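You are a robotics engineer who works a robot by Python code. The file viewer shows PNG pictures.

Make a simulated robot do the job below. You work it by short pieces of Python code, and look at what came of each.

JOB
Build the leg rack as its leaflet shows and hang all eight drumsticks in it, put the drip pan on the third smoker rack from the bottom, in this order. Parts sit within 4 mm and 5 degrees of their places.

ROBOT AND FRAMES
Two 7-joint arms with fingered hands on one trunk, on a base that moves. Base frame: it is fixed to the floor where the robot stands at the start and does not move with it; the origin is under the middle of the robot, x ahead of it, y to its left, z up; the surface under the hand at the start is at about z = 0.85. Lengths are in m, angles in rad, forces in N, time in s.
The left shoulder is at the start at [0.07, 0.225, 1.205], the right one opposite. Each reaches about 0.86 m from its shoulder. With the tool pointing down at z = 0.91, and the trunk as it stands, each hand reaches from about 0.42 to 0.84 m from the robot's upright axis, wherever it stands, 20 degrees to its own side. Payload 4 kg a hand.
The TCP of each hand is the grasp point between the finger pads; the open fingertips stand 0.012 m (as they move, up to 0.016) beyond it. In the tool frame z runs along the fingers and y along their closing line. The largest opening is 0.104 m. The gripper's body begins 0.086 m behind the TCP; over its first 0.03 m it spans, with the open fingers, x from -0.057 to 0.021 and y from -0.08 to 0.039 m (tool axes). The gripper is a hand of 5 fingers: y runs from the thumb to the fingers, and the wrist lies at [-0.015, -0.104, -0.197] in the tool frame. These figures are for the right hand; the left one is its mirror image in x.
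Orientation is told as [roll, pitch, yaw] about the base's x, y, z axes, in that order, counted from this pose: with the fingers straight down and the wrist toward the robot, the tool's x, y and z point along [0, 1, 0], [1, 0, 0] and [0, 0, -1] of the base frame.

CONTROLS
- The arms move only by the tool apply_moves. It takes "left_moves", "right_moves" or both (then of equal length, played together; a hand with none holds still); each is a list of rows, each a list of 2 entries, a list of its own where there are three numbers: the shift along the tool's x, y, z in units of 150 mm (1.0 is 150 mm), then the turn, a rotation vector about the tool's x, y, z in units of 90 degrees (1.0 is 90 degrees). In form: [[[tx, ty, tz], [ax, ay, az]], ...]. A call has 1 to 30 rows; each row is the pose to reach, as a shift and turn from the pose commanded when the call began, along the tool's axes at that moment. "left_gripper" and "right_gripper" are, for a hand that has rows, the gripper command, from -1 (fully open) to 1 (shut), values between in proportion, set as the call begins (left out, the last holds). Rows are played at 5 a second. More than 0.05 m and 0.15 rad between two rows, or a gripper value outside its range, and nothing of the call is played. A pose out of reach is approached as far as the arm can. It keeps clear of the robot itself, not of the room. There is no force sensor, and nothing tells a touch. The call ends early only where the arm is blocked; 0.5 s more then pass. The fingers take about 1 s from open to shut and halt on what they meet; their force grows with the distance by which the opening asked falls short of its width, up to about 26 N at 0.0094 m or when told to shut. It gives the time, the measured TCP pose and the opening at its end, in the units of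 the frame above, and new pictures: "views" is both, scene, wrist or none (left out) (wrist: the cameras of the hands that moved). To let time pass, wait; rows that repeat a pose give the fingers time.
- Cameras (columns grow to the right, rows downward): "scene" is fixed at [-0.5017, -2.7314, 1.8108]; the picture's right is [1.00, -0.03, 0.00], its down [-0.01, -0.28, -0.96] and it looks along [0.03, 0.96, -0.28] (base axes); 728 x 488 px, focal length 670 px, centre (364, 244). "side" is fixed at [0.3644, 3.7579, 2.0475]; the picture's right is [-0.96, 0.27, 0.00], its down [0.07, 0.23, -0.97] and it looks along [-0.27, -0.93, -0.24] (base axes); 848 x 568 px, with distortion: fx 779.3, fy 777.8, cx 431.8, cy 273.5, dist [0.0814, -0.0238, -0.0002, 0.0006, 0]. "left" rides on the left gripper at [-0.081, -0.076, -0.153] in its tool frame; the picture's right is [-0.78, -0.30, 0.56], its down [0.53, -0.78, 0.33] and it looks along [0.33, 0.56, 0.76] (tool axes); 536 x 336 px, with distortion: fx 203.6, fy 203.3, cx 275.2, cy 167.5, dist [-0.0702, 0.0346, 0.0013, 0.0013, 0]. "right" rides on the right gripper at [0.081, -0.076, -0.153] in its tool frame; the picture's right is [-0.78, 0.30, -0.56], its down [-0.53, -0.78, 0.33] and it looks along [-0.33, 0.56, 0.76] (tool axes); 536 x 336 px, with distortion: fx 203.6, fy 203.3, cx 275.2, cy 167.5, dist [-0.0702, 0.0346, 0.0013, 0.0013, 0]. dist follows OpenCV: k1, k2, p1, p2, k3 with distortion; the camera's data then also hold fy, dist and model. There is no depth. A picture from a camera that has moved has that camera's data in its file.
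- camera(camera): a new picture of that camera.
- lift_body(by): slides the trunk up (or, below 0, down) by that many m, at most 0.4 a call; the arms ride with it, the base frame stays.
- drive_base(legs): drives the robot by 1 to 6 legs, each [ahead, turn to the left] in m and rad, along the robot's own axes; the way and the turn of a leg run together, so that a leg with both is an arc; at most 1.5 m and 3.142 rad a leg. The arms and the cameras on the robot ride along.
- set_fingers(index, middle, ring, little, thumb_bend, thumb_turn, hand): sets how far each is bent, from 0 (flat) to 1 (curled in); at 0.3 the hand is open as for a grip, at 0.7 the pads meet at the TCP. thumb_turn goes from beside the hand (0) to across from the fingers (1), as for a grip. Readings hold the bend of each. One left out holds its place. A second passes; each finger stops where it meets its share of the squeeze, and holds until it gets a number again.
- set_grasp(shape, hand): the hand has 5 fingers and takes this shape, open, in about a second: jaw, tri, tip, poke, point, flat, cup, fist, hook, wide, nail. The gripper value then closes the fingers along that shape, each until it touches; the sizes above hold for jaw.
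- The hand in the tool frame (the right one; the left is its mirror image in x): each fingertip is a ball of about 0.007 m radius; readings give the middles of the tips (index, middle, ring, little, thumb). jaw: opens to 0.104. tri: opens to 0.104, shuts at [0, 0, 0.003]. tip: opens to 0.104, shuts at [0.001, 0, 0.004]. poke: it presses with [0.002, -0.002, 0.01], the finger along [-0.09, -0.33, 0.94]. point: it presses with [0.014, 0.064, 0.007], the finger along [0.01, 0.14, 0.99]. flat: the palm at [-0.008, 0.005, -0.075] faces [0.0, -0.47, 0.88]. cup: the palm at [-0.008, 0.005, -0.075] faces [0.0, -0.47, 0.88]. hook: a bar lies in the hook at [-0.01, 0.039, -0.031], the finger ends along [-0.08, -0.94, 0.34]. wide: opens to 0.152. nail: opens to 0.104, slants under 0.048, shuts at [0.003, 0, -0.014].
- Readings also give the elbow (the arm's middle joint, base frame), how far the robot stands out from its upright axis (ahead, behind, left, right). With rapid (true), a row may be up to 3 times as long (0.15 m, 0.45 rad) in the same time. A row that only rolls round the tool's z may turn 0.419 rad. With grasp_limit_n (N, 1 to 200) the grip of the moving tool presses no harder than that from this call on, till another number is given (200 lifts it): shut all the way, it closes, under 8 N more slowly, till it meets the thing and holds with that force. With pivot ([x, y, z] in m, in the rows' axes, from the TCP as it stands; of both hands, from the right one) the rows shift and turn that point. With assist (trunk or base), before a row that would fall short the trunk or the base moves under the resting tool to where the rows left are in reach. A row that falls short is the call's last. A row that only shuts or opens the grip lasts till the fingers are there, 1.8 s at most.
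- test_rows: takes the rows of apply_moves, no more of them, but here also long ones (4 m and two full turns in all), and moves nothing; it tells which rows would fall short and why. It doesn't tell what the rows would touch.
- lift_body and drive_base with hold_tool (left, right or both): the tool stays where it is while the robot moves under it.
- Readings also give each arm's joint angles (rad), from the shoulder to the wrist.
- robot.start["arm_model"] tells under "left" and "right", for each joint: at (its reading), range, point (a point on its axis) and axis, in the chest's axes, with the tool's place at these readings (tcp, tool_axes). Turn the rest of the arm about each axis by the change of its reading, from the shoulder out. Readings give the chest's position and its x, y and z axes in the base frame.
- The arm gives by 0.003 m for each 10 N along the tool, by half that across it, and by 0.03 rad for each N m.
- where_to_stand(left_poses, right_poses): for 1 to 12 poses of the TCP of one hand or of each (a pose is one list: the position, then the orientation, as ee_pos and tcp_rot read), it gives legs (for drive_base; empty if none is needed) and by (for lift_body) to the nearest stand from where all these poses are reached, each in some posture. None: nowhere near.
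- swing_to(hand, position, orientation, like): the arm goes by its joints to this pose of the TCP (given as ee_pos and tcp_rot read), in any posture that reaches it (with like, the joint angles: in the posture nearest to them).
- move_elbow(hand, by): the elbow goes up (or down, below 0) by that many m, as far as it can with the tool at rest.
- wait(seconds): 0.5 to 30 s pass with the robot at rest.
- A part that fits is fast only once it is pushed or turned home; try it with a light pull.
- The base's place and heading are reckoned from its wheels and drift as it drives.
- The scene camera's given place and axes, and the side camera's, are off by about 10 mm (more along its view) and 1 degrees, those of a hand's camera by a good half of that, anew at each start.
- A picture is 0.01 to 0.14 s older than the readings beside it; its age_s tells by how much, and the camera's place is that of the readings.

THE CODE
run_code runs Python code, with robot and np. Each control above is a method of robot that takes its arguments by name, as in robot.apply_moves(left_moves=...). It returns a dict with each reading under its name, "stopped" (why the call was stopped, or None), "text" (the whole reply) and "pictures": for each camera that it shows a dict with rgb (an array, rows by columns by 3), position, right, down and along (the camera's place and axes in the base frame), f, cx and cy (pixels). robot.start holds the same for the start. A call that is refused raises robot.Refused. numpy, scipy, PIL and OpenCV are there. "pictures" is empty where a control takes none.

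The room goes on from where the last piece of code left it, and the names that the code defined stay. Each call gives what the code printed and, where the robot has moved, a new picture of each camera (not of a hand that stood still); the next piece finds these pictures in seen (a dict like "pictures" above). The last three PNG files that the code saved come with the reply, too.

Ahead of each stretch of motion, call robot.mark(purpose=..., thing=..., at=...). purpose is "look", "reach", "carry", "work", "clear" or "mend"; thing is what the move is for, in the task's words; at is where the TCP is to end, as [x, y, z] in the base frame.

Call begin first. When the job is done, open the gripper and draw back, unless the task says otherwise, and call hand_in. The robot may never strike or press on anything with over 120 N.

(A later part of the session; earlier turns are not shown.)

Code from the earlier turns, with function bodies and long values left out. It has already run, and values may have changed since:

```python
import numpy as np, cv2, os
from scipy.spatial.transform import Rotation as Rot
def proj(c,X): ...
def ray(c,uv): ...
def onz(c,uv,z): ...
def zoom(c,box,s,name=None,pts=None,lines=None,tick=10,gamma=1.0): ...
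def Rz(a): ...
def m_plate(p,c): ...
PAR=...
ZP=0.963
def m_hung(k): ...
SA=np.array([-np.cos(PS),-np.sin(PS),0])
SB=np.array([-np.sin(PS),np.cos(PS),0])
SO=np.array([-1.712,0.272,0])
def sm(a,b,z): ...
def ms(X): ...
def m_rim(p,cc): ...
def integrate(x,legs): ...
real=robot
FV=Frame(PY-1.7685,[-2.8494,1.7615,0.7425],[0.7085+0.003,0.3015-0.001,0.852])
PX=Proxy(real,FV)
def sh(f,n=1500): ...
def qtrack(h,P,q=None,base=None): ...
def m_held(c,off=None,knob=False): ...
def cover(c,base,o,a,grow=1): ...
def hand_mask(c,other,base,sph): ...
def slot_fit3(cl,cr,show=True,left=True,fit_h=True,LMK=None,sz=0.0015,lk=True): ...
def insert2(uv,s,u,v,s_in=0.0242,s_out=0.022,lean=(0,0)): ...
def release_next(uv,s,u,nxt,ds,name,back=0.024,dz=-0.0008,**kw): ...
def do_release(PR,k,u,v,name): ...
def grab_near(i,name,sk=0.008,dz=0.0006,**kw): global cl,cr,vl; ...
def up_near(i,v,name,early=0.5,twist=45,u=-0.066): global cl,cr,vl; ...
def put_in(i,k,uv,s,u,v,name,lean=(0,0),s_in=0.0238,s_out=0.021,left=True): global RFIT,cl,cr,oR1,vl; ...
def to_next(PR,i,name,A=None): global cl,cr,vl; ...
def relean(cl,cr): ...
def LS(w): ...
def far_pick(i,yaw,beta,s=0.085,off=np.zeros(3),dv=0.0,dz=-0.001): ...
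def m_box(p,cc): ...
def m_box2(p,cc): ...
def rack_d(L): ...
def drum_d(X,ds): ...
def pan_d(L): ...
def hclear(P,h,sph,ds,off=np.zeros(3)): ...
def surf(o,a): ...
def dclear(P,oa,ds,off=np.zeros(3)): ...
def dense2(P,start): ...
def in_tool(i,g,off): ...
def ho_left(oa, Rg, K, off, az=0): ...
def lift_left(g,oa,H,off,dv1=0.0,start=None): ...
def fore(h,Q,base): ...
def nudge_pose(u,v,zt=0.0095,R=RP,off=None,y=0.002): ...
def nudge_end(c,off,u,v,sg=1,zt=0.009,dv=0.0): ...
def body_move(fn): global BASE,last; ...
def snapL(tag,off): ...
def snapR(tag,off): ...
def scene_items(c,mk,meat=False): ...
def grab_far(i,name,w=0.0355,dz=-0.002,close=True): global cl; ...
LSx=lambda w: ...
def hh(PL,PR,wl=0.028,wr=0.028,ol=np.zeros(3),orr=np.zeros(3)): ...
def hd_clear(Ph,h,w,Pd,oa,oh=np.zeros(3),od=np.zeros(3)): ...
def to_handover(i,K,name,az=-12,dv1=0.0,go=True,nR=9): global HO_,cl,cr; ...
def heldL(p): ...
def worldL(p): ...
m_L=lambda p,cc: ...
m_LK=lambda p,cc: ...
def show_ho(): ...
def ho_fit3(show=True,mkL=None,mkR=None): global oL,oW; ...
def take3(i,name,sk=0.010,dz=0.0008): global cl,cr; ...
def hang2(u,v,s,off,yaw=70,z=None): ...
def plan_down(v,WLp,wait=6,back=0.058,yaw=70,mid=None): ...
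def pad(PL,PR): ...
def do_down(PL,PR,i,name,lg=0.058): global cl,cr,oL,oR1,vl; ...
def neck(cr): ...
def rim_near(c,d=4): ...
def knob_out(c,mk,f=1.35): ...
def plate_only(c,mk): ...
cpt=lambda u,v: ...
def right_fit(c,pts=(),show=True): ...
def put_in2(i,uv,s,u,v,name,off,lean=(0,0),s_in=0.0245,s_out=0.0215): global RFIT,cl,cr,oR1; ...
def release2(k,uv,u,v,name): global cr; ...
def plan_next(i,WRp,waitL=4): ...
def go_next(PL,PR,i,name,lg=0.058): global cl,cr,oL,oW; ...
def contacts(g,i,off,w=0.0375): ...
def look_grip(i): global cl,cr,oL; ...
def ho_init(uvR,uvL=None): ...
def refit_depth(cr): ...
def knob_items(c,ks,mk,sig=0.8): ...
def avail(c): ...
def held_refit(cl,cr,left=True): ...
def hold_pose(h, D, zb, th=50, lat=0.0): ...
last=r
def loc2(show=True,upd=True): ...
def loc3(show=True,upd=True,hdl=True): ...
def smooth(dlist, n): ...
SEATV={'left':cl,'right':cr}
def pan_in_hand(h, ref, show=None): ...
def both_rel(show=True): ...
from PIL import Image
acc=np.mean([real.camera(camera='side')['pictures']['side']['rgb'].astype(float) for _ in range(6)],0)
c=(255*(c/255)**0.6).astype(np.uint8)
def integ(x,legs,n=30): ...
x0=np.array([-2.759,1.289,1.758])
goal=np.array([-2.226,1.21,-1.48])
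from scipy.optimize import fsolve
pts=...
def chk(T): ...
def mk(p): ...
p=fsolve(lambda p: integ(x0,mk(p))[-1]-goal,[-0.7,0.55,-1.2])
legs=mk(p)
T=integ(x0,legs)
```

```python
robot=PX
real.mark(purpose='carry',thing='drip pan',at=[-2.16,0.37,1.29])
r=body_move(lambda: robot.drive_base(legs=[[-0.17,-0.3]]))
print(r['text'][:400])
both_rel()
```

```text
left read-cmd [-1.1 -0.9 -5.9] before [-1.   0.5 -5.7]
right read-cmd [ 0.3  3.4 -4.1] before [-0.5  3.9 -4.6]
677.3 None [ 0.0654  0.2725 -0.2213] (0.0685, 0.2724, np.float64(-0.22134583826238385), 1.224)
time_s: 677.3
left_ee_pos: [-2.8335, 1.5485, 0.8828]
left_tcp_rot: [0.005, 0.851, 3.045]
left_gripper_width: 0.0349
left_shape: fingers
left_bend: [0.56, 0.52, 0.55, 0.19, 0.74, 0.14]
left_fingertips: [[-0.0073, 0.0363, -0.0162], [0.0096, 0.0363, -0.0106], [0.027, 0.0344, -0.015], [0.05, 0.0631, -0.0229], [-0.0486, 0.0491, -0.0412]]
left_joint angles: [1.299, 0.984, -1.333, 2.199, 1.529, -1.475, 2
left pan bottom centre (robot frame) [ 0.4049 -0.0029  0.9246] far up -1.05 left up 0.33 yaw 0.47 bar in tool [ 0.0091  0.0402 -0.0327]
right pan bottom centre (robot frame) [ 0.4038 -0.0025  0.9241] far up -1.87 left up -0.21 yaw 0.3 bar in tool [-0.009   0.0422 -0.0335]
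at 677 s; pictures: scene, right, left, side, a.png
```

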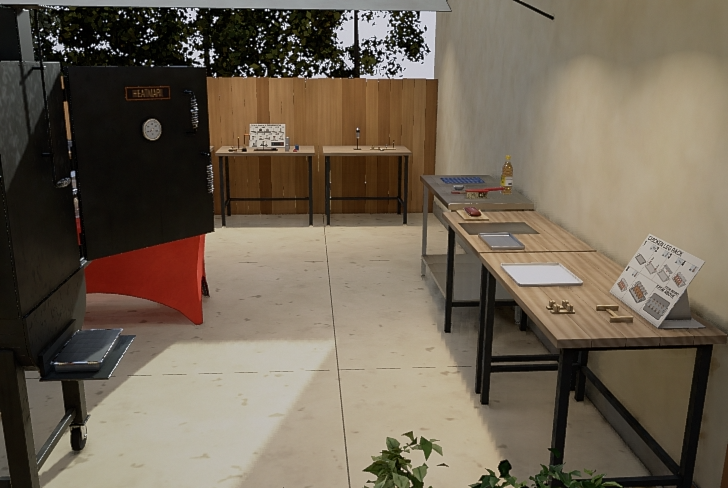

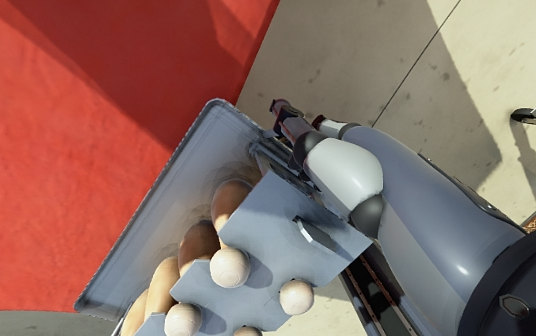

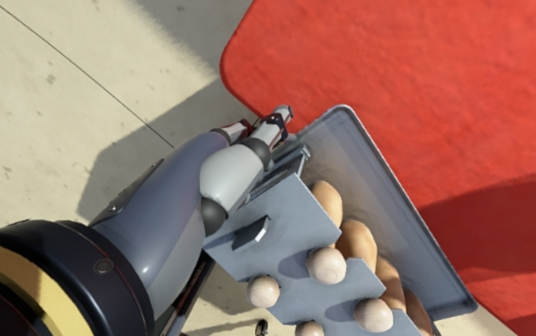

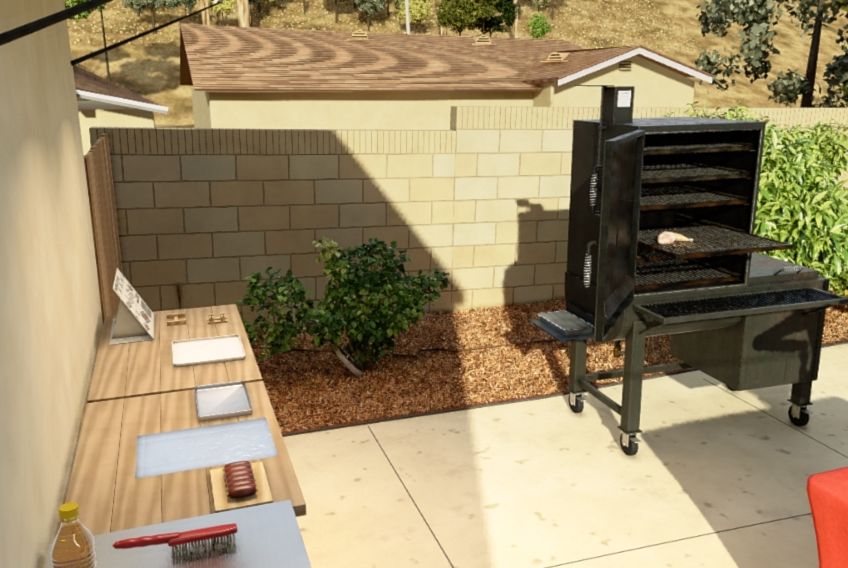

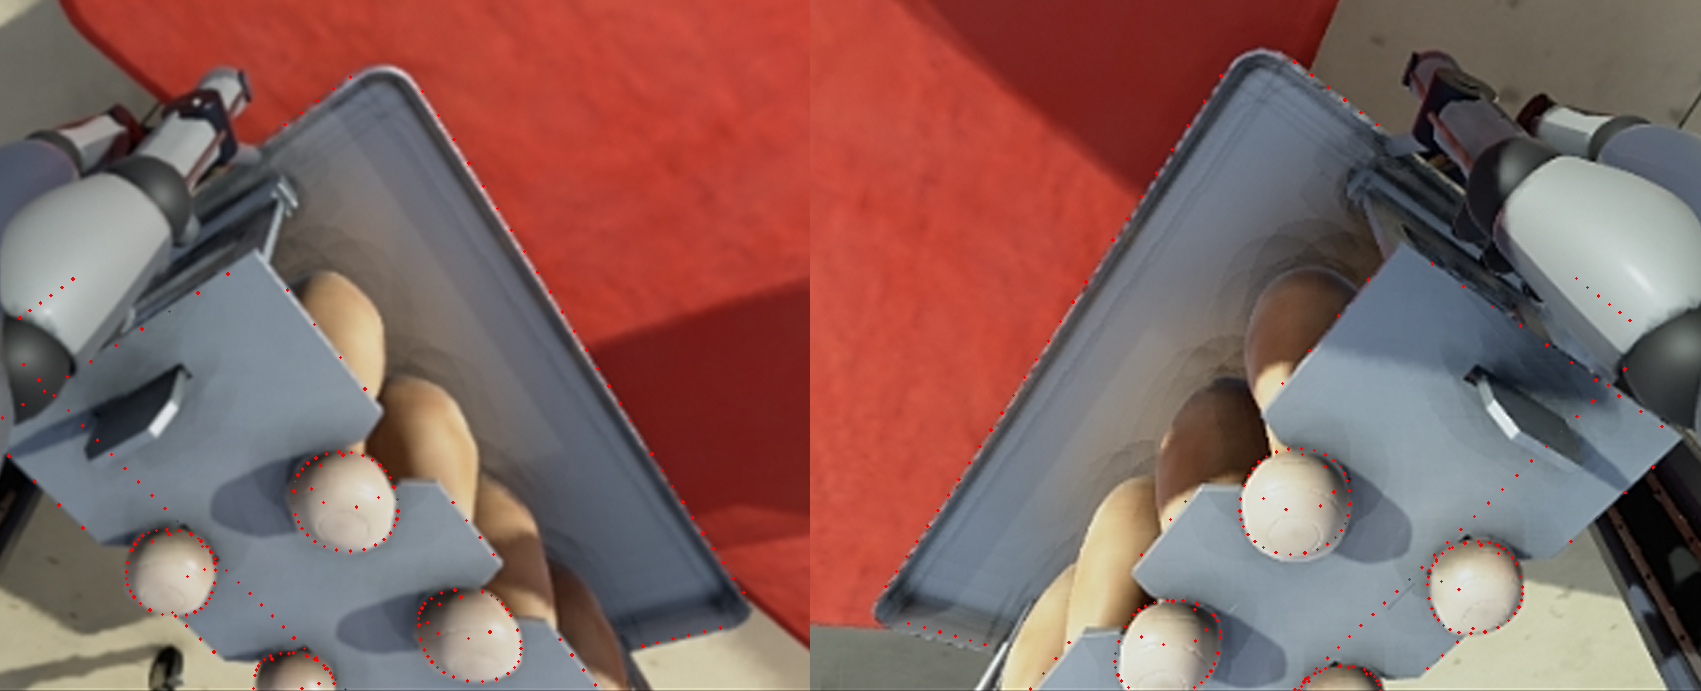

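```python
robot=PX
r=body_move(lambda: robot.drive_base(legs=[[0.0,-1.29]]))
both_rel()
```

```text
left read-cmd [ 0.   7.1 -4.8] before [-1.1 -0.9 -5.9]
right read-cmd [ 3.6  4.4 -3.2] before [ 0.3  3.4 -4.1]
693.0 None [ 0.0659  0.2686 -1.5153] (0.0666, 0.2701, np.float64(-1.515345838262384), 1.2233)
left pan bottom centre (robot frame) [ 0.3967 -0.      0.9253] far up -1.86 left up 0.0 yaw 0.01 bar in tool [ 0.0088  0.0419 -0.0334]
right pan bottom centre (robot frame) [ 0.3999 -0.0012  0.9225] far up -1.53 left up -0.25 yaw 0.25 bar in tool [-0.0099  0.0429 -0.0318]
at 693 s; pictures: scene, right, left, side, a.png
```

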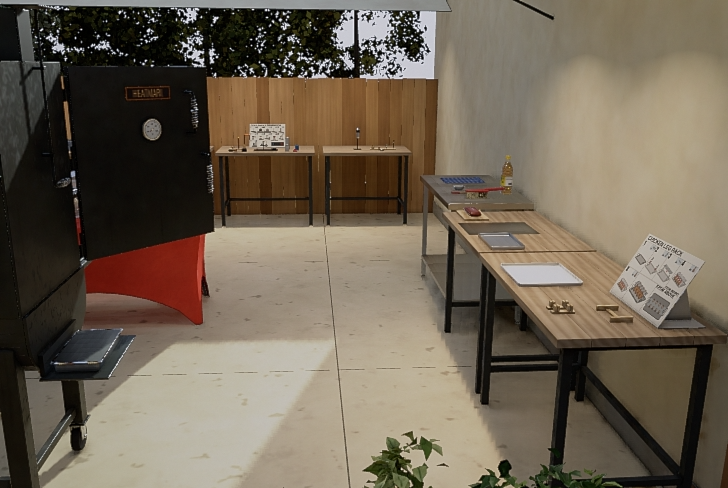

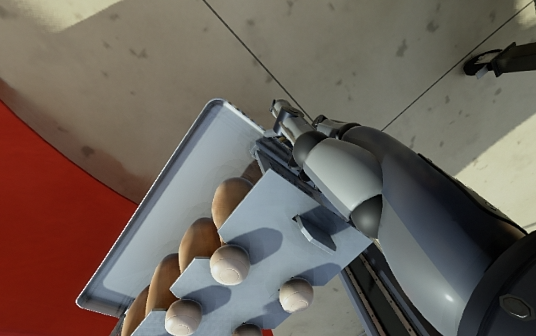

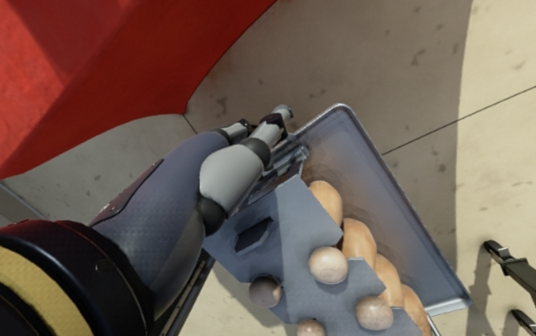

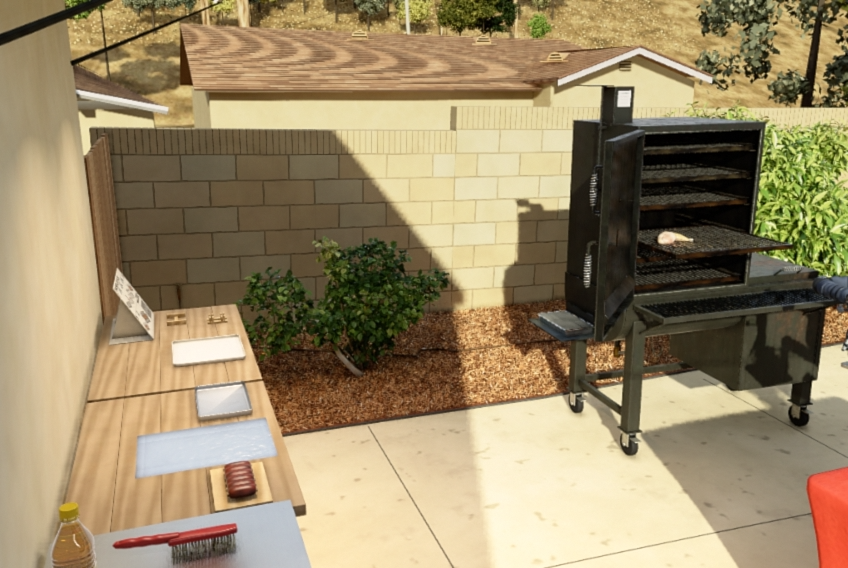

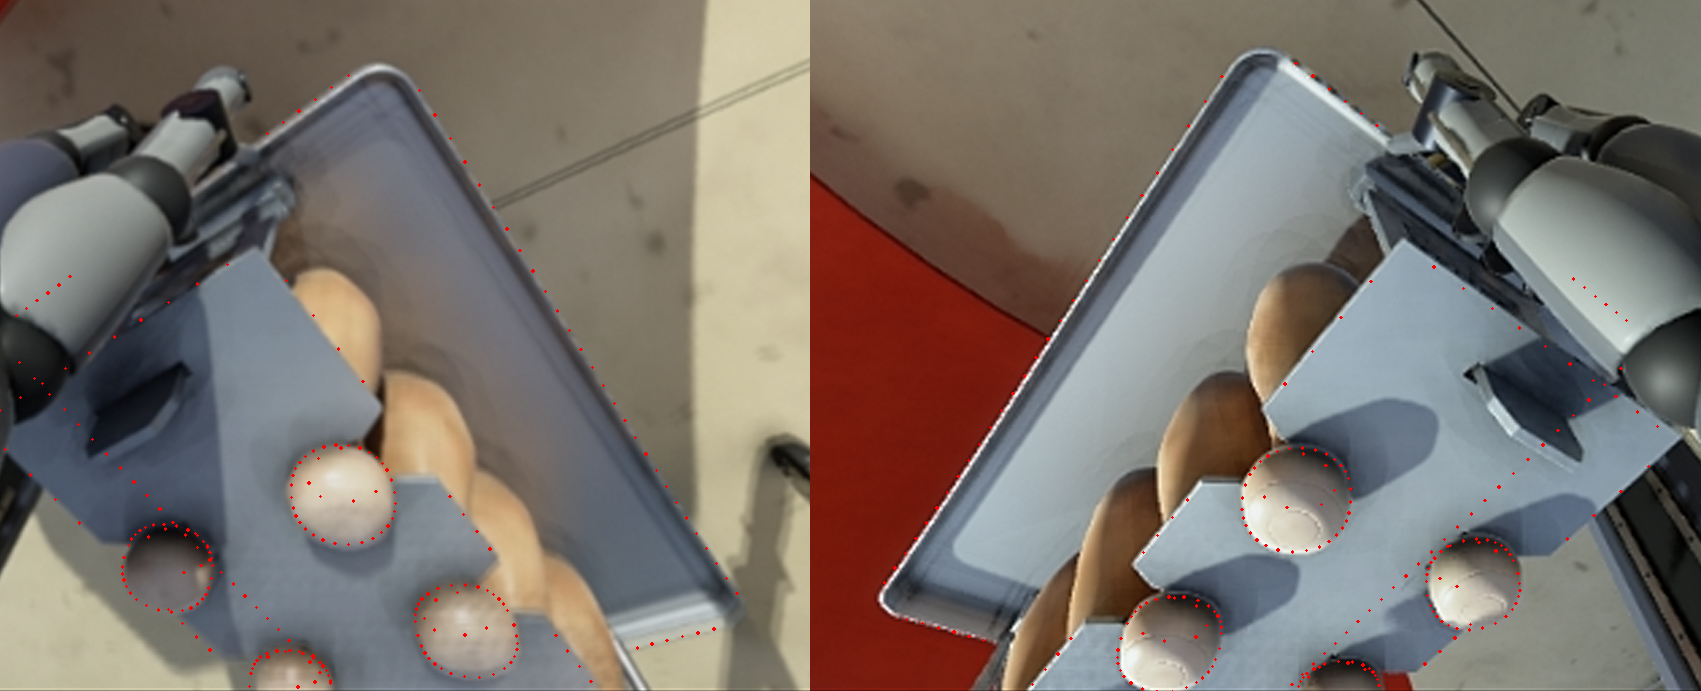

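```python
robot=PX
def sway2(n=6):
    o=[]
    for k in range(n):
        r=real.camera(camera='right'); p=r['pictures']['right']; xr=FV.inv(np.r_[last['robot x, y, heading'][:2],0]); o.append((np.array(p['position'])-[xr[0],xr[1],0])@Rz(last['robot x, y, heading'][2]-FV.a))
    return (np.array(o)*1000).round(0)
print(sway2(4).T)
r=body_move(lambda: robot.drive_base(legs=[[0.27,0.0]]))
print(sway2(6).T)
both_rel()
```

```text
[[ 493.  493.  493.  493.]
 [-201. -201. -201. -201.]
 [1036. 1036. 1036. 1036.]]
left read-cmd [ 0.5  3.6 -7.7] before [ 0.   7.1 -4.8]
right read-cmd [ 4.1  3.6 -8. ] before [ 3.6  4.4 -3.2]
701.9 None [ 0.083   0.0032 -1.5123] (0.0843, 0.0021, np.float64(-1.512345838262384), 1.2235)
[[ 497.  497.  497.  497.  497.  497.]
 [-200. -200. -200. -200. -200. -200.]
 [1035. 1035. 1035. 1035. 1035. 1035.]]
left pan bottom centre (robot frame) [0.4006 0.     0.9226] far up -2.1 left up -0.03 yaw 0.11 bar in tool [ 0.0083  0.0414 -0.0337]
right pan bottom centre (robot frame) [0.4005 0.0006 0.9197] far up -1.76 left up 0.33 yaw 0.5 bar in tool [-0.0093  0.042  -0.0316]
at 702 s; pictures: scene, right, left, side, a.png
```

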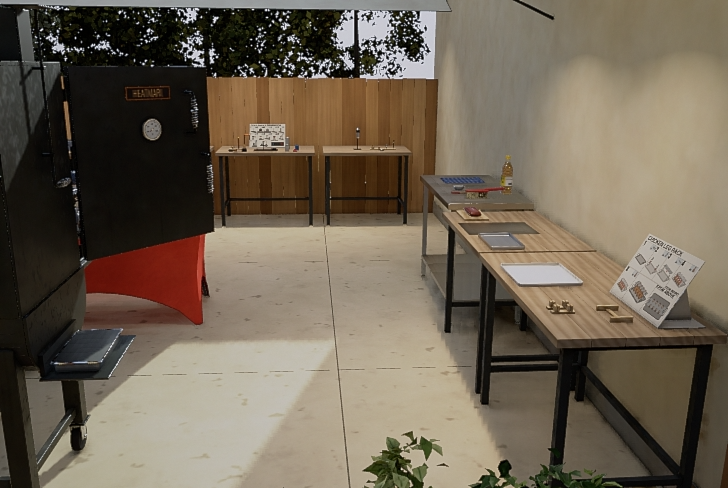

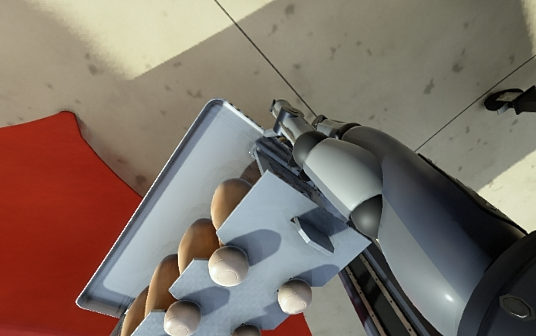

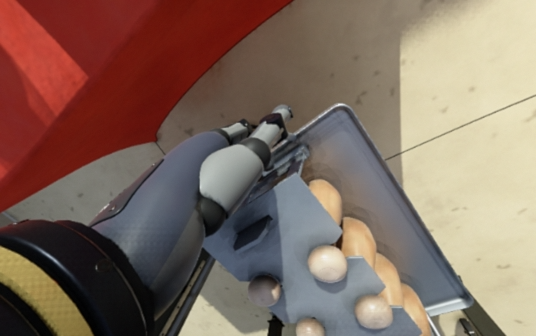

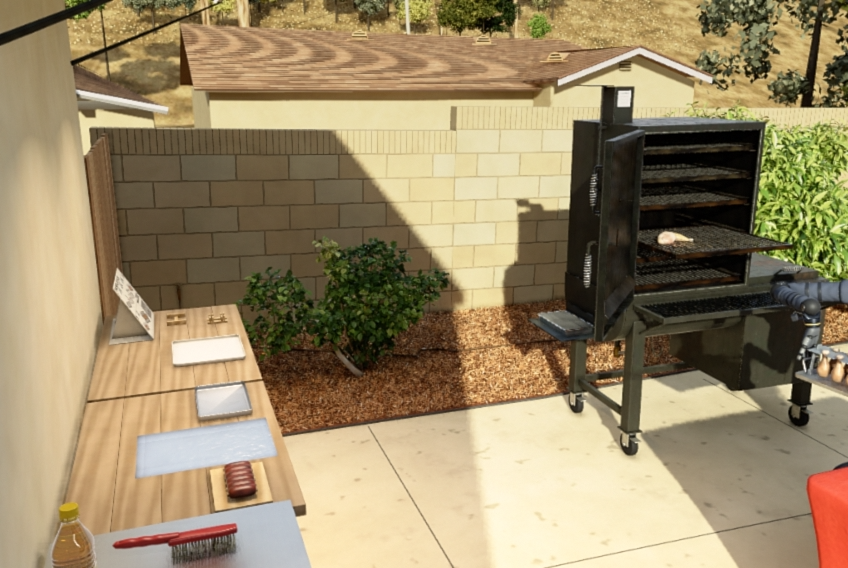

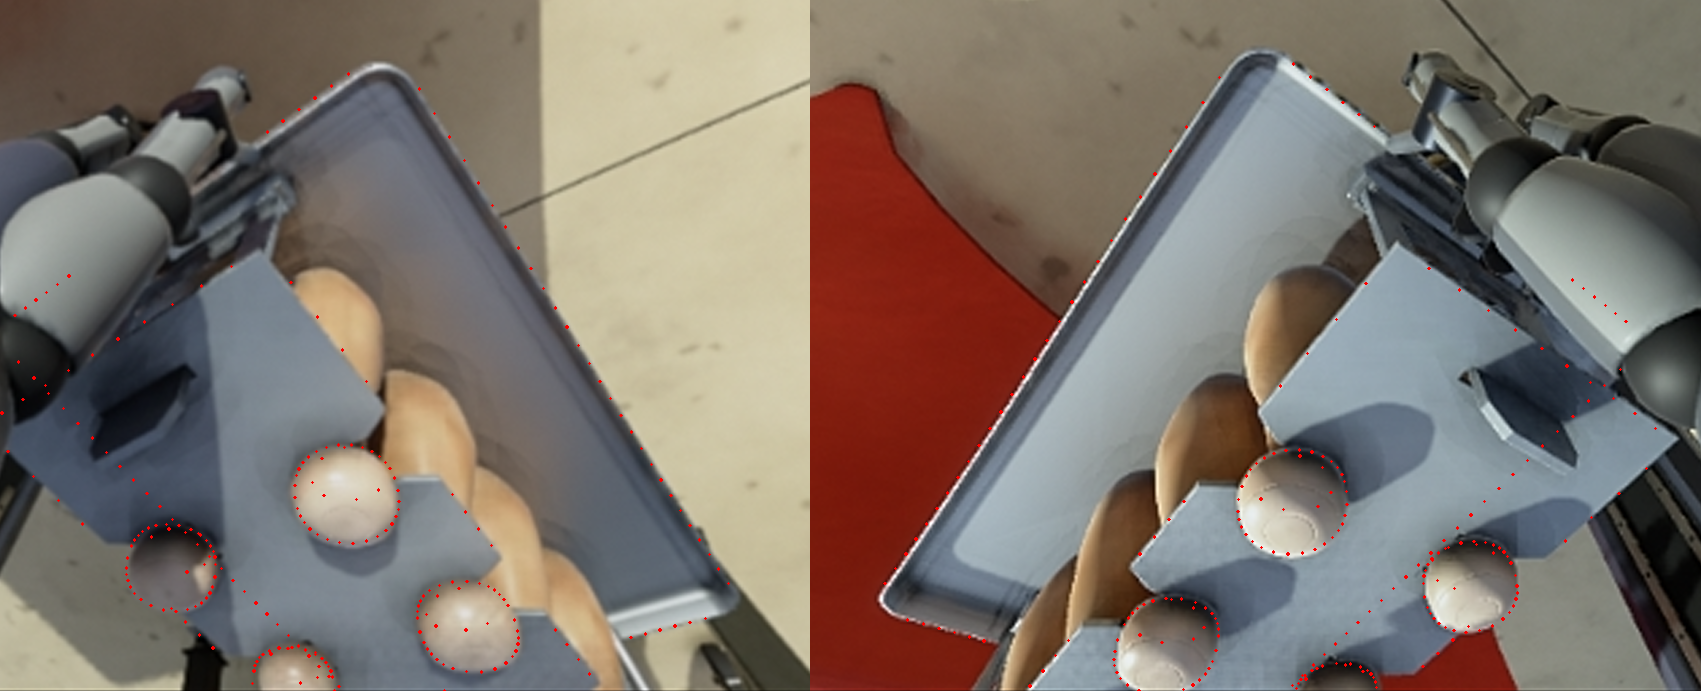

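```python
robot=PX
sh(sm); sh(ms); sh(proj); sh(onz); sh(zoom)
def side_avg(n=5):
    ps=[real.camera(camera='side')['pictures']['side'] for _ in range(n)]; d=dict(ps[0]); d['rgb']=np.mean([p['rgb'].astype(float) for p in ps],0).astype(np.uint8); return d
S1=side_avg(); print({k:v for k,v in S1.items() if k!='rgb'})
xr=FV.inv(np.r_[last['robot x, y, heading'][:2],0]); hd=last['robot x, y, heading'][2]-FV.a; print(xr,hd)
for k in ('right_elbow','right_ee_pos','left_ee_pos'): P=FV.inv(np.array(last[k])); print(k,P.round(3),proj(S1,P))
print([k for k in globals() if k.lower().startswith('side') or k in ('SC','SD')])
```

```text
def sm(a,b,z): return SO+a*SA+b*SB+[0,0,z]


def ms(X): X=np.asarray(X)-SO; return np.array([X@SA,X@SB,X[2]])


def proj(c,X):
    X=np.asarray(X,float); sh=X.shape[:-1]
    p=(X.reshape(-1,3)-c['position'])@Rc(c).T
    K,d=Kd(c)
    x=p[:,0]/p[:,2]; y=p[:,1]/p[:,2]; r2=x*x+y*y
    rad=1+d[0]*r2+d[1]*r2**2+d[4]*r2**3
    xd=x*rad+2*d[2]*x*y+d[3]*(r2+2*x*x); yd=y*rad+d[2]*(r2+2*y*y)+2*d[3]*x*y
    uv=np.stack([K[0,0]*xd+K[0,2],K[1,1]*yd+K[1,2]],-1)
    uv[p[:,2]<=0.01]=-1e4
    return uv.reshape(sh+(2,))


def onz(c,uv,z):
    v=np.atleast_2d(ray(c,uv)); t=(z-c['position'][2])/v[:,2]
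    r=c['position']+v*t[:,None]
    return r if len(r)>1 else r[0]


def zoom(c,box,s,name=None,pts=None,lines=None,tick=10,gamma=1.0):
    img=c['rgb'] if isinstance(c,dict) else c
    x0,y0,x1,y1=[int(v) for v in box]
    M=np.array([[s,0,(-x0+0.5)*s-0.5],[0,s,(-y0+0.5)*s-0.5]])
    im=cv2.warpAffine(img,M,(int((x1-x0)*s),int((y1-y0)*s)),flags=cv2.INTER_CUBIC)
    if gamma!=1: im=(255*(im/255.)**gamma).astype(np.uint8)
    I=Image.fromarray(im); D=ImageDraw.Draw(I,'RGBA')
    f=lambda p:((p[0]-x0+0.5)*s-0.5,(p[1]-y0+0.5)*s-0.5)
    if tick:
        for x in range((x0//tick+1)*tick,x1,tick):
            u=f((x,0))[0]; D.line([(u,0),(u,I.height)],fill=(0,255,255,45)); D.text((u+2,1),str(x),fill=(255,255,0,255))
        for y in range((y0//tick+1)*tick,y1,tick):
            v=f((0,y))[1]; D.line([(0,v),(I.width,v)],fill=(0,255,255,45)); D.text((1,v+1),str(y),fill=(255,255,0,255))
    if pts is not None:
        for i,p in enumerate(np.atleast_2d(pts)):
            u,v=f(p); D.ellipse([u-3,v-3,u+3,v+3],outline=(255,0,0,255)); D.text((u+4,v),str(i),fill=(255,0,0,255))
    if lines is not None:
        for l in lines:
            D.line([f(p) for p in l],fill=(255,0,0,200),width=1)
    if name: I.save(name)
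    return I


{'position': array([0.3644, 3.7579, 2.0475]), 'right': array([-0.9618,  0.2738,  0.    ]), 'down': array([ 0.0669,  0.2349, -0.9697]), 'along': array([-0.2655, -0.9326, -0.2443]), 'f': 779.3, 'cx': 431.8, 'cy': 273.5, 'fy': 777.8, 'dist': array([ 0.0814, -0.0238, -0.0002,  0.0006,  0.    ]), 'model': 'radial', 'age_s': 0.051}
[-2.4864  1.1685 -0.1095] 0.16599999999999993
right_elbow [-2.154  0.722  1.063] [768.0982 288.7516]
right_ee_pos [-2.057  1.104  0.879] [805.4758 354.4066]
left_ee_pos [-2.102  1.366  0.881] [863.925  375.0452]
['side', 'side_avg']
at 702 s; pictures: none, as the robot has not moved
```

```python
robot=PX
print(SO,SA,SB)
def pan_pts_odom():
    ctr=(SEATV['left']['ctr']+SEATV['right']['ctr'])/2; A=SEATV['right']['A']
    loc=lambda u,v,z: FV.inv(ctr+A@np.array([u,v,z]))
    return loc
loc=pan_pts_odom()
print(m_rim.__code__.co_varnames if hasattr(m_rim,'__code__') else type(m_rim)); sh(m_rim); sh(m_plate); sh(m_hung)
```

```text
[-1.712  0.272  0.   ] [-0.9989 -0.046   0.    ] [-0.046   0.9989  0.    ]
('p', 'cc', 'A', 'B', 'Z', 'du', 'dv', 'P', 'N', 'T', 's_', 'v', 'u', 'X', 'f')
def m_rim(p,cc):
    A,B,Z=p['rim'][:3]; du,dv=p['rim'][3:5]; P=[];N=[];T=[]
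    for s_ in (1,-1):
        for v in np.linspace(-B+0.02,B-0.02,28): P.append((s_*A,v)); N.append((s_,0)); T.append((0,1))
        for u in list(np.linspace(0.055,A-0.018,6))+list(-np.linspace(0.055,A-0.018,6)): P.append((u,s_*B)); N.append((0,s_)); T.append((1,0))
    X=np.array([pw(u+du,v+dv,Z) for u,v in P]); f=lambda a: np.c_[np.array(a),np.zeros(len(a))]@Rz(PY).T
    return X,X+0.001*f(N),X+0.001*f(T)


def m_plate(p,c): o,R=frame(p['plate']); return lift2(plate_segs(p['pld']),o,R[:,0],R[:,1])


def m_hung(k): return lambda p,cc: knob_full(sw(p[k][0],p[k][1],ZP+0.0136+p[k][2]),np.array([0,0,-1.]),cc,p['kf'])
at 702 s; pictures: none, as the robot has not moved
```

```python
robot=PX
print(PAR['rim'],PAR['plate'],PAR['pld'],ZP)
def pan_lines(loc):
    A_,B_,Z_=PAR['rim'][:3]; z=Z_-0.852
    rim=[loc(A_,B_,z),loc(A_,-B_,z),loc(-A_,-B_,z),loc(-A_,B_,z),loc(A_,B_,z)]
    zp=ZP-0.852; pl=[loc(0.049,0.165,zp),loc(0.049,-0.165,zp),loc(-0.049,-0.165,zp),loc(-0.049,0.165,zp),loc(0.049,0.165,zp)]
    return [np.array(rim),np.array(pl)]
S1['h']='side'
zoom(S1,(748,260,848,420),8,'/tmp/a.png',pts=[proj(S1,FV.inv(np.array(last[k]))) for k in ('right_elbow','right_ee_pos')],lines=[proj(S1,l) for l in pan_lines(loc)],gamma=0.7)
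```

```text
[ 0.1099  0.1711  0.8648  0.002  -0.001 ] [0.7104 0.301  0.963  0.0853 0.     0.    ] [0.05   0.1649 0.064  0.0089 0.0202 0.1491] 0.963
at 702 s; pictures: a.png
```

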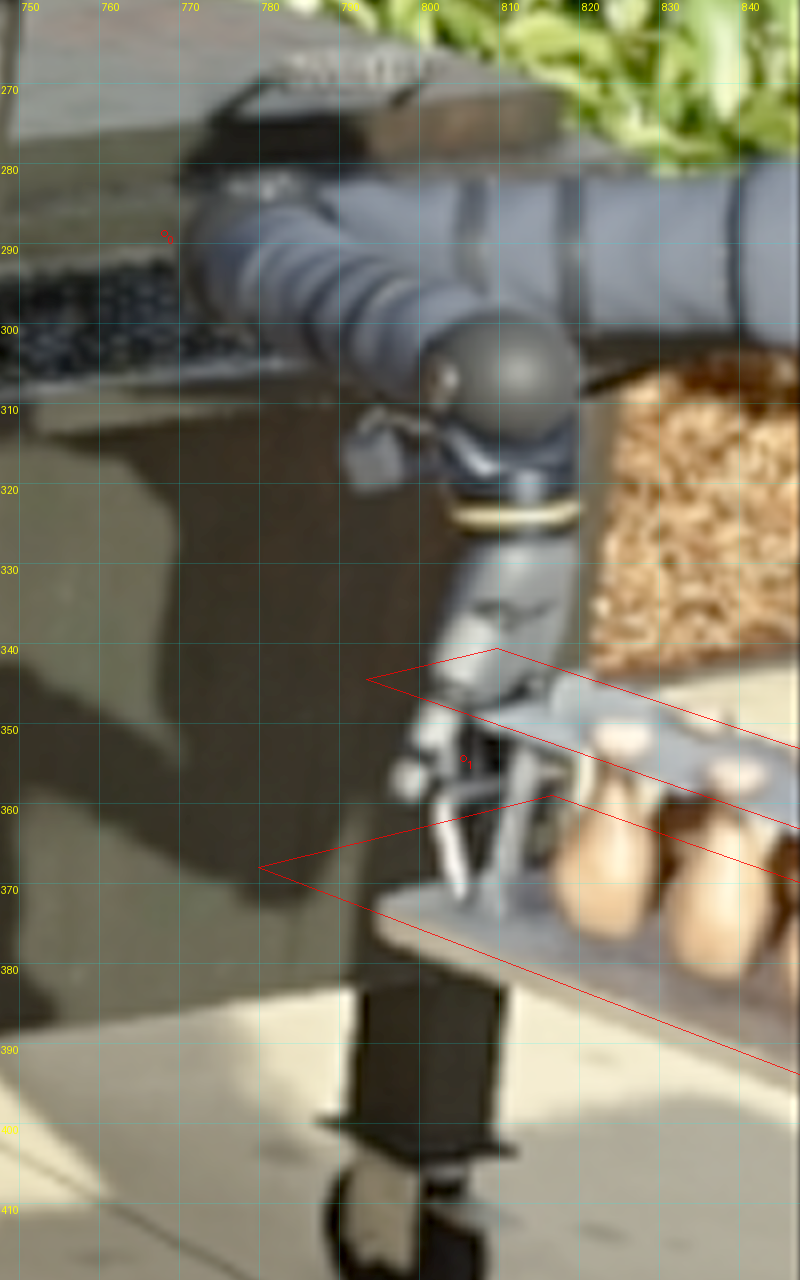

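```python
robot=PX
r=body_move(lambda: robot.drive_base(legs=[[0.26,0.0]]))
print(sway2(4).T)
both_rel()
S2=side_avg(); S2['h']='side'; loc=pan_pts_odom()
zoom(S2,(700,250,848,410),6,'/tmp/b.png',pts=[proj(S2,FV.inv(np.array(last[k]))) for k in ('right_elbow','right_ee_pos','left_ee_pos')],lines=[proj(S2,l) for l in pan_lines(loc)],gamma=0.7)
```

```text
left read-cmd [-2.3  5.5 -8.1] before [ 0.5  3.6 -7.7]
right read-cmd [-0.4  5.3 -7.2] before [ 4.1  3.6 -8. ]
710.0 None [ 0.1022 -0.2566 -1.5073] (0.1034, -0.2567, np.float64(-1.5073458382623839), 1.2235)
[[ 492.  492.  492.  492.]
 [-205. -205. -205. -205.]
 [1036. 1036. 1036. 1036.]]
left pan bottom centre (robot frame) [ 0.3973 -0.0036  0.9211] far up -2.05 left up -0.03 yaw -0.01 bar in tool [ 0.0096  0.0415 -0.0323]
right pan bottom centre (robot frame) [ 0.3991 -0.0037  0.9204] far up -1.83 left up 0.39 yaw 0.15 bar in tool [-0.0094  0.0423 -0.0315]
at 710 s; pictures: scene, right, left, side, a.png, b.png
```

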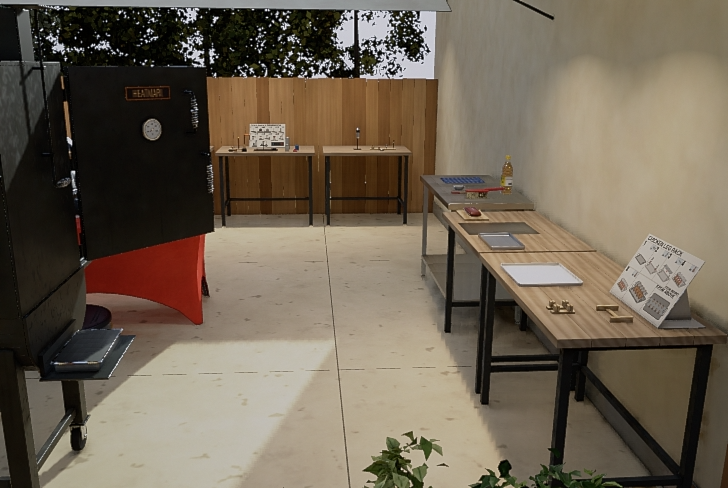

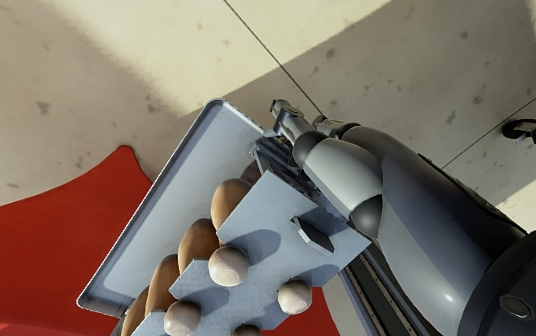

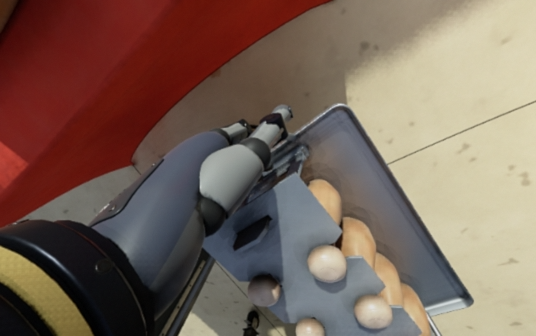

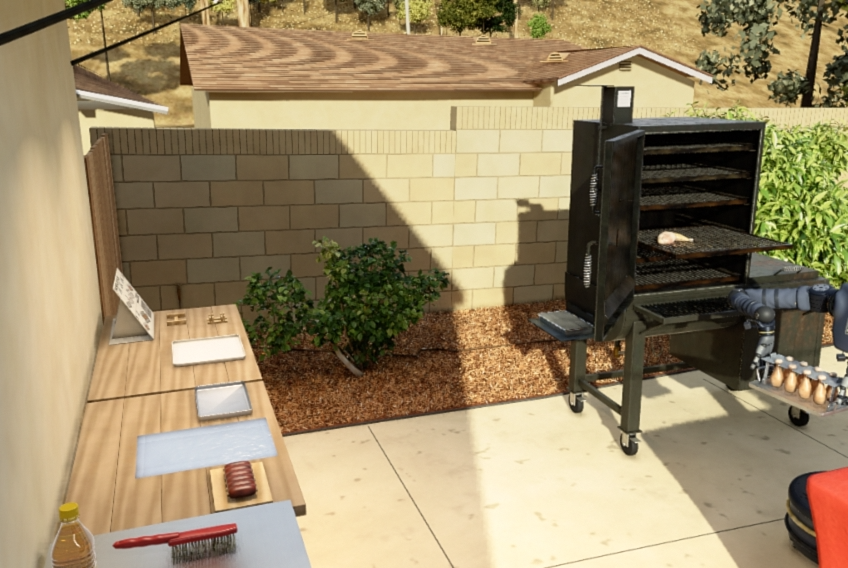

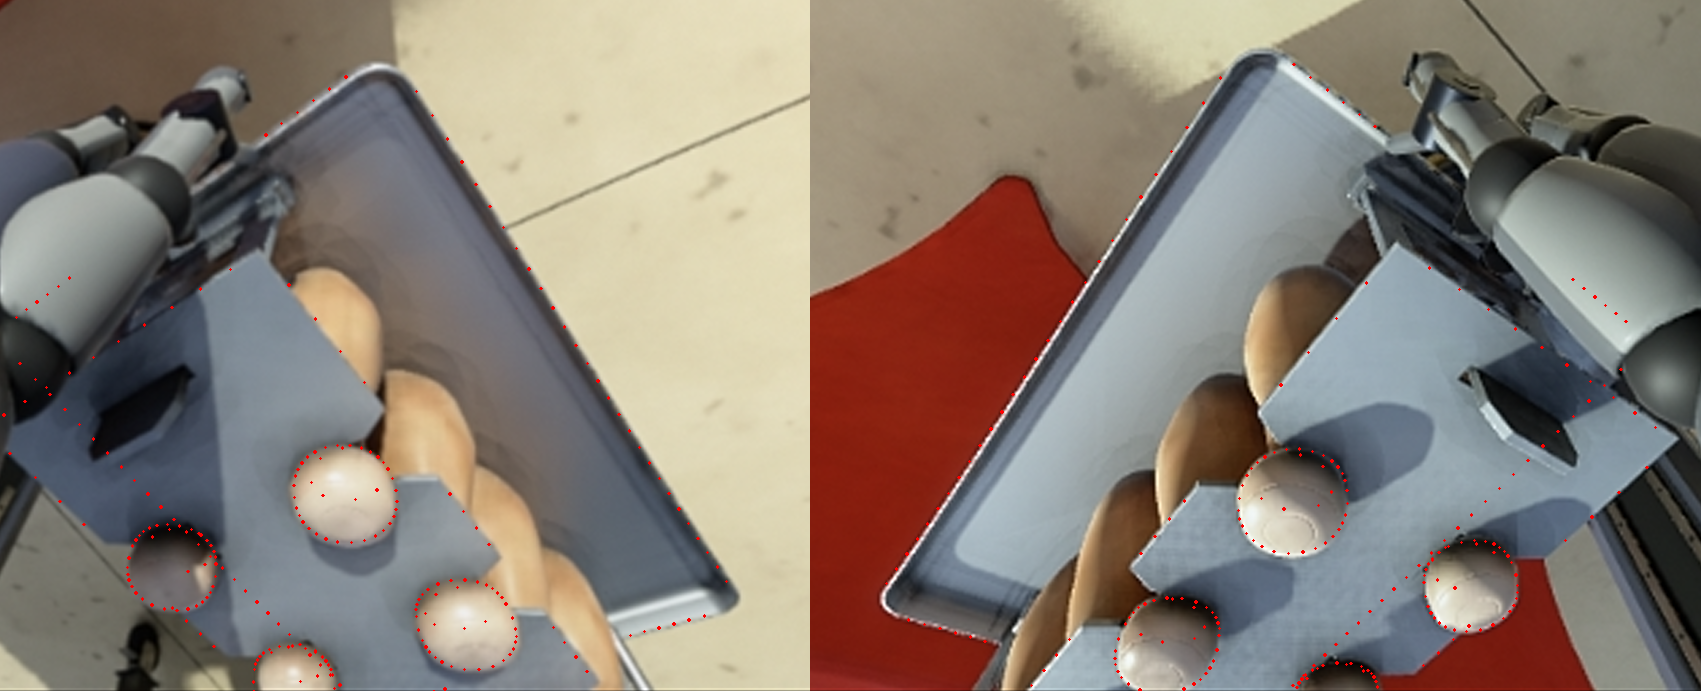

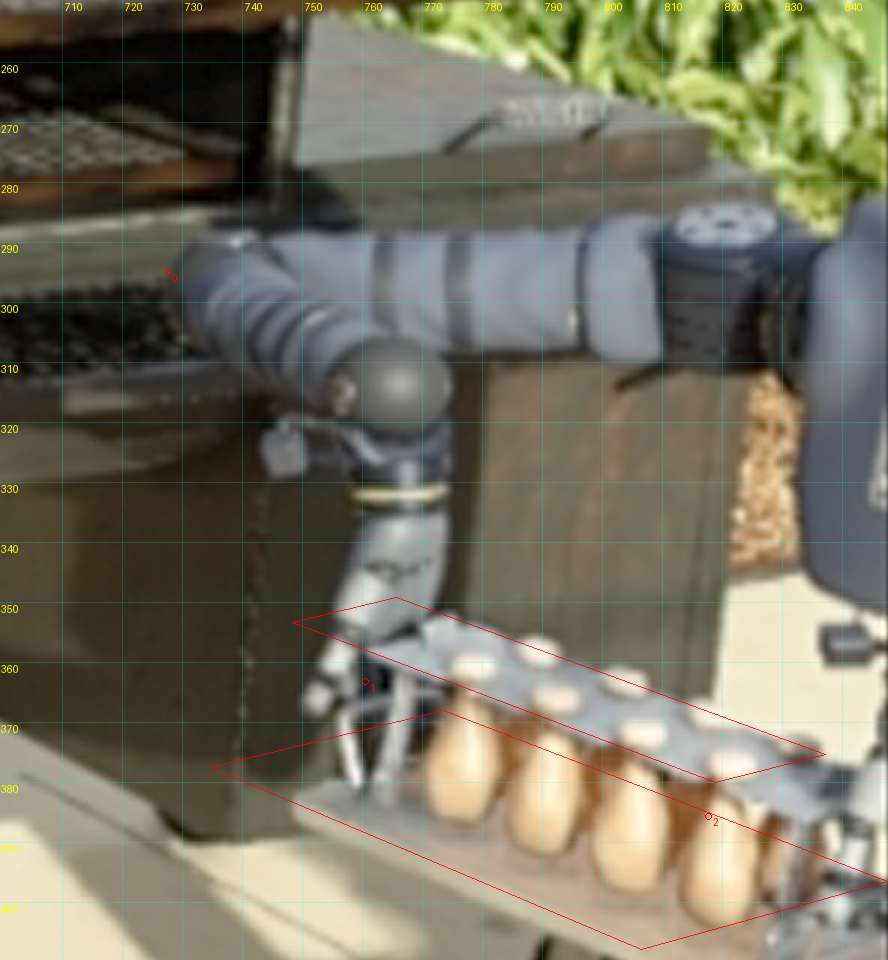

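```python
robot=PX
xr=FV.inv(np.r_[last['robot x, y, heading'][:2],0]); hd=last['robot x, y, heading'][2]-FV.a; print(xr,hd)
zoom(S2,(625,205,805,325),9,'/tmp/a.png',gamma=0.6)
# camera turned so that the pan's corner lands where it is seen
def turned(c,uv_pred,uv_seen):
    a=ray(c,uv_seen); b=ray(c,uv_pred); a=a.reshape(3)/np.linalg.norm(a); b=b.reshape(3)/np.linalg.norm(b); Q=Rot.from_rotvec(np.cross(a,b)).as_matrix(); d=dict(c)
    for k in ('right','down','along'): d[k]=Q@c[k]
    return d
S2c=turned(S2,(780,370),(793,375))
for z in (1.19,1.21,1.23):
    L_=onz(S2c,(676,254),z); R_=onz(S2c,(791.5,243.5),z); print(z,L_.round(3),R_.round(3),'len',np.linalg.norm(R_-L_).round(3),'yaw',np.arctan2(*(L_-R_)[[1,0]]).round(3),'leg tip',onz(S2c,(693,240),z+0.01).round(3))
```

```text
[-2.2301  1.2155 -0.1095] 0.17100000000000004
1.19 [-1.838  0.336  1.19 ] [-2.557  0.275  1.19 ] len 0.721 yaw 0.086 leg tip [-2.094  0.089  1.2  ]
1.21 [-1.787  0.416  1.21 ] [-2.489  0.356  1.21 ] len 0.704 yaw 0.086 leg tip [-2.036  0.176  1.22 ]
1.23 [-1.736  0.496  1.23 ] [-2.421  0.437  1.23 ] len 0.688 yaw 0.086 leg tip [-1.978  0.263  1.24 ]
at 710 s; pictures: a.png
```

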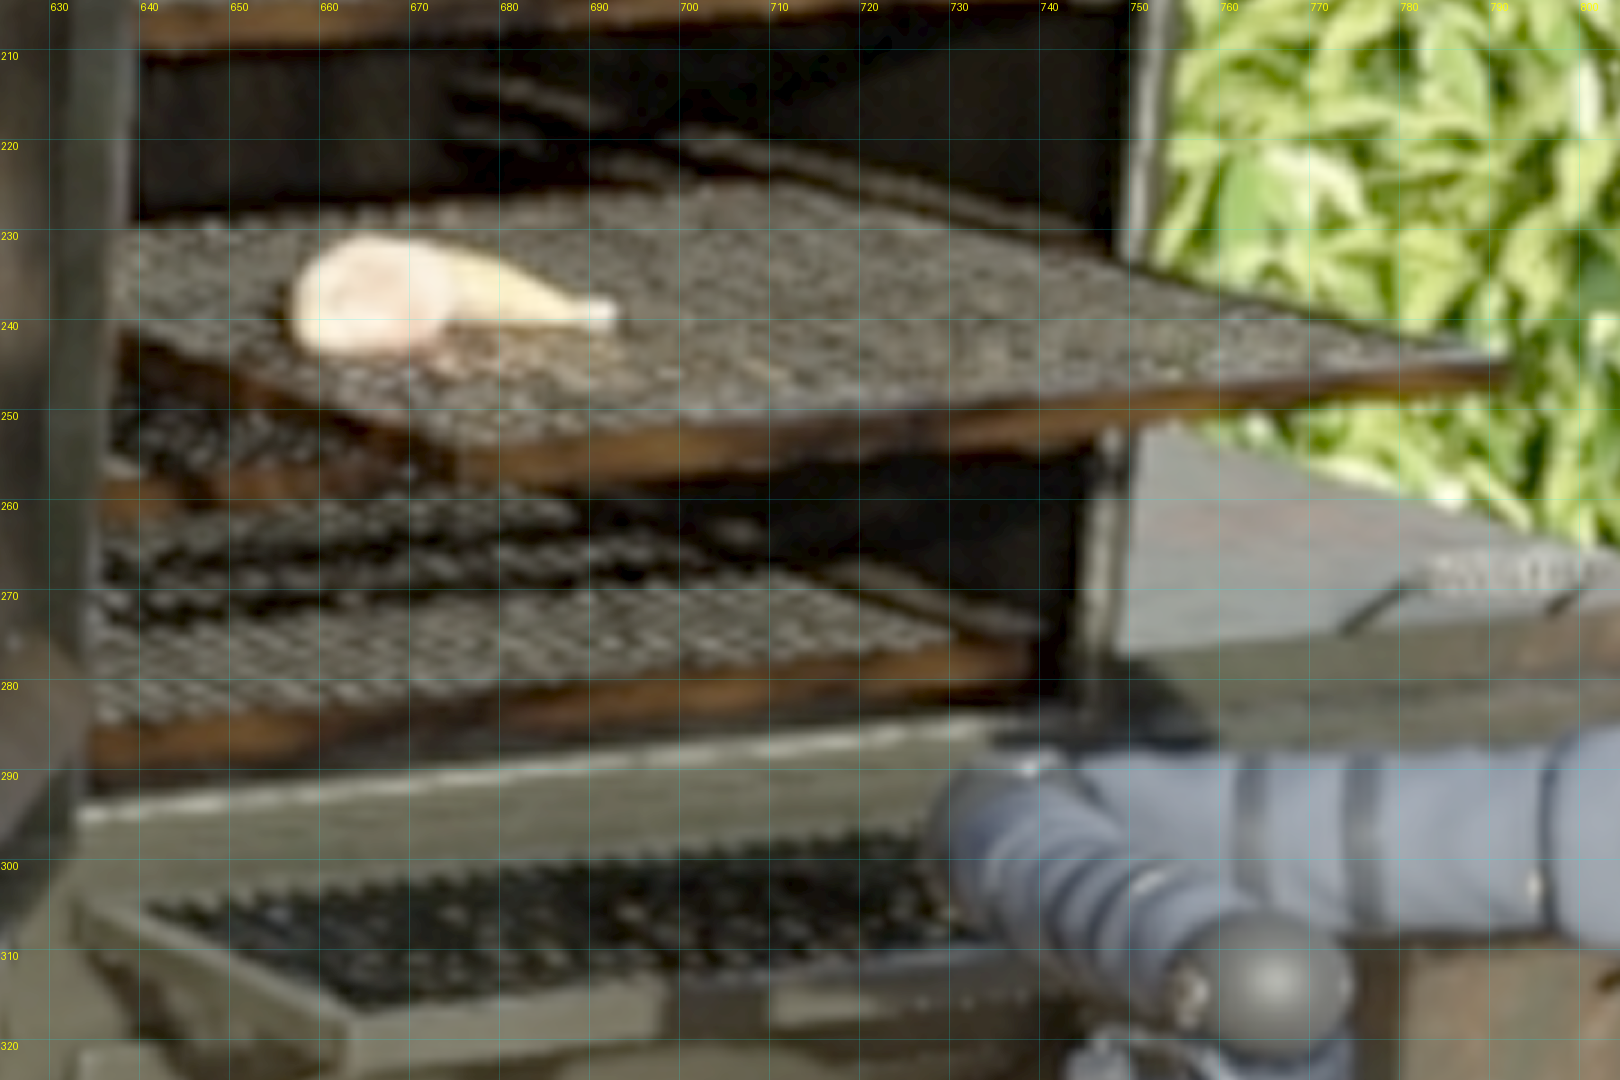

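```python
robot=PX
r=body_move(lambda: robot.drive_base(legs=[[0.0,-1.67]]))
print(sway2(4).T)
both_rel()
xr=FV.inv(np.r_[last['robot x, y, heading'][:2],0]); hd=last['robot x, y, heading'][2]-FV.a; print(xr,hd)
S3=side_avg(); S3['h']='side'; loc=pan_pts_odom()
zoom(S3,(680,230,848,410),6,'/tmp/b.png',pts=[proj(S3,FV.inv(np.array(last[k]))) for k in ('left_elbow','right_ee_pos','left_ee_pos')],lines=[proj(S3,l) for l in pan_lines(loc)],gamma=0.7)
```

```text
left read-cmd [ 0.6  2.  -8.8] before [-2.3  5.5 -8.1]
right read-cmd [ 0.7 -1.9 -7.8] before [-0.4  5.3 -7.2]
730.1 None [ 0.1035 -0.2539  3.0688] (0.1003, -0.2528, np.float64(3.0688394689172025), 1.224)
[[ 497.  497.  497.  497.]
 [-205. -205. -205. -205.]
 [1037. 1037. 1037. 1037.]]
left pan bottom centre (robot frame) [ 0.4028 -0.0058  0.919 ] far up -1.44 left up 0.6 yaw 0.09 bar in tool [ 0.0101  0.0397 -0.0303]
right pan bottom centre (robot frame) [ 0.4019 -0.0016  0.9198] far up -2.43 left up 0.35 yaw 0.46 bar in tool [-0.0095  0.0424 -0.0311]
[-2.2329  1.2165 -0.1095] 4.747185307179587
at 730 s; pictures: scene, right, left, side, a.png, b.png
```

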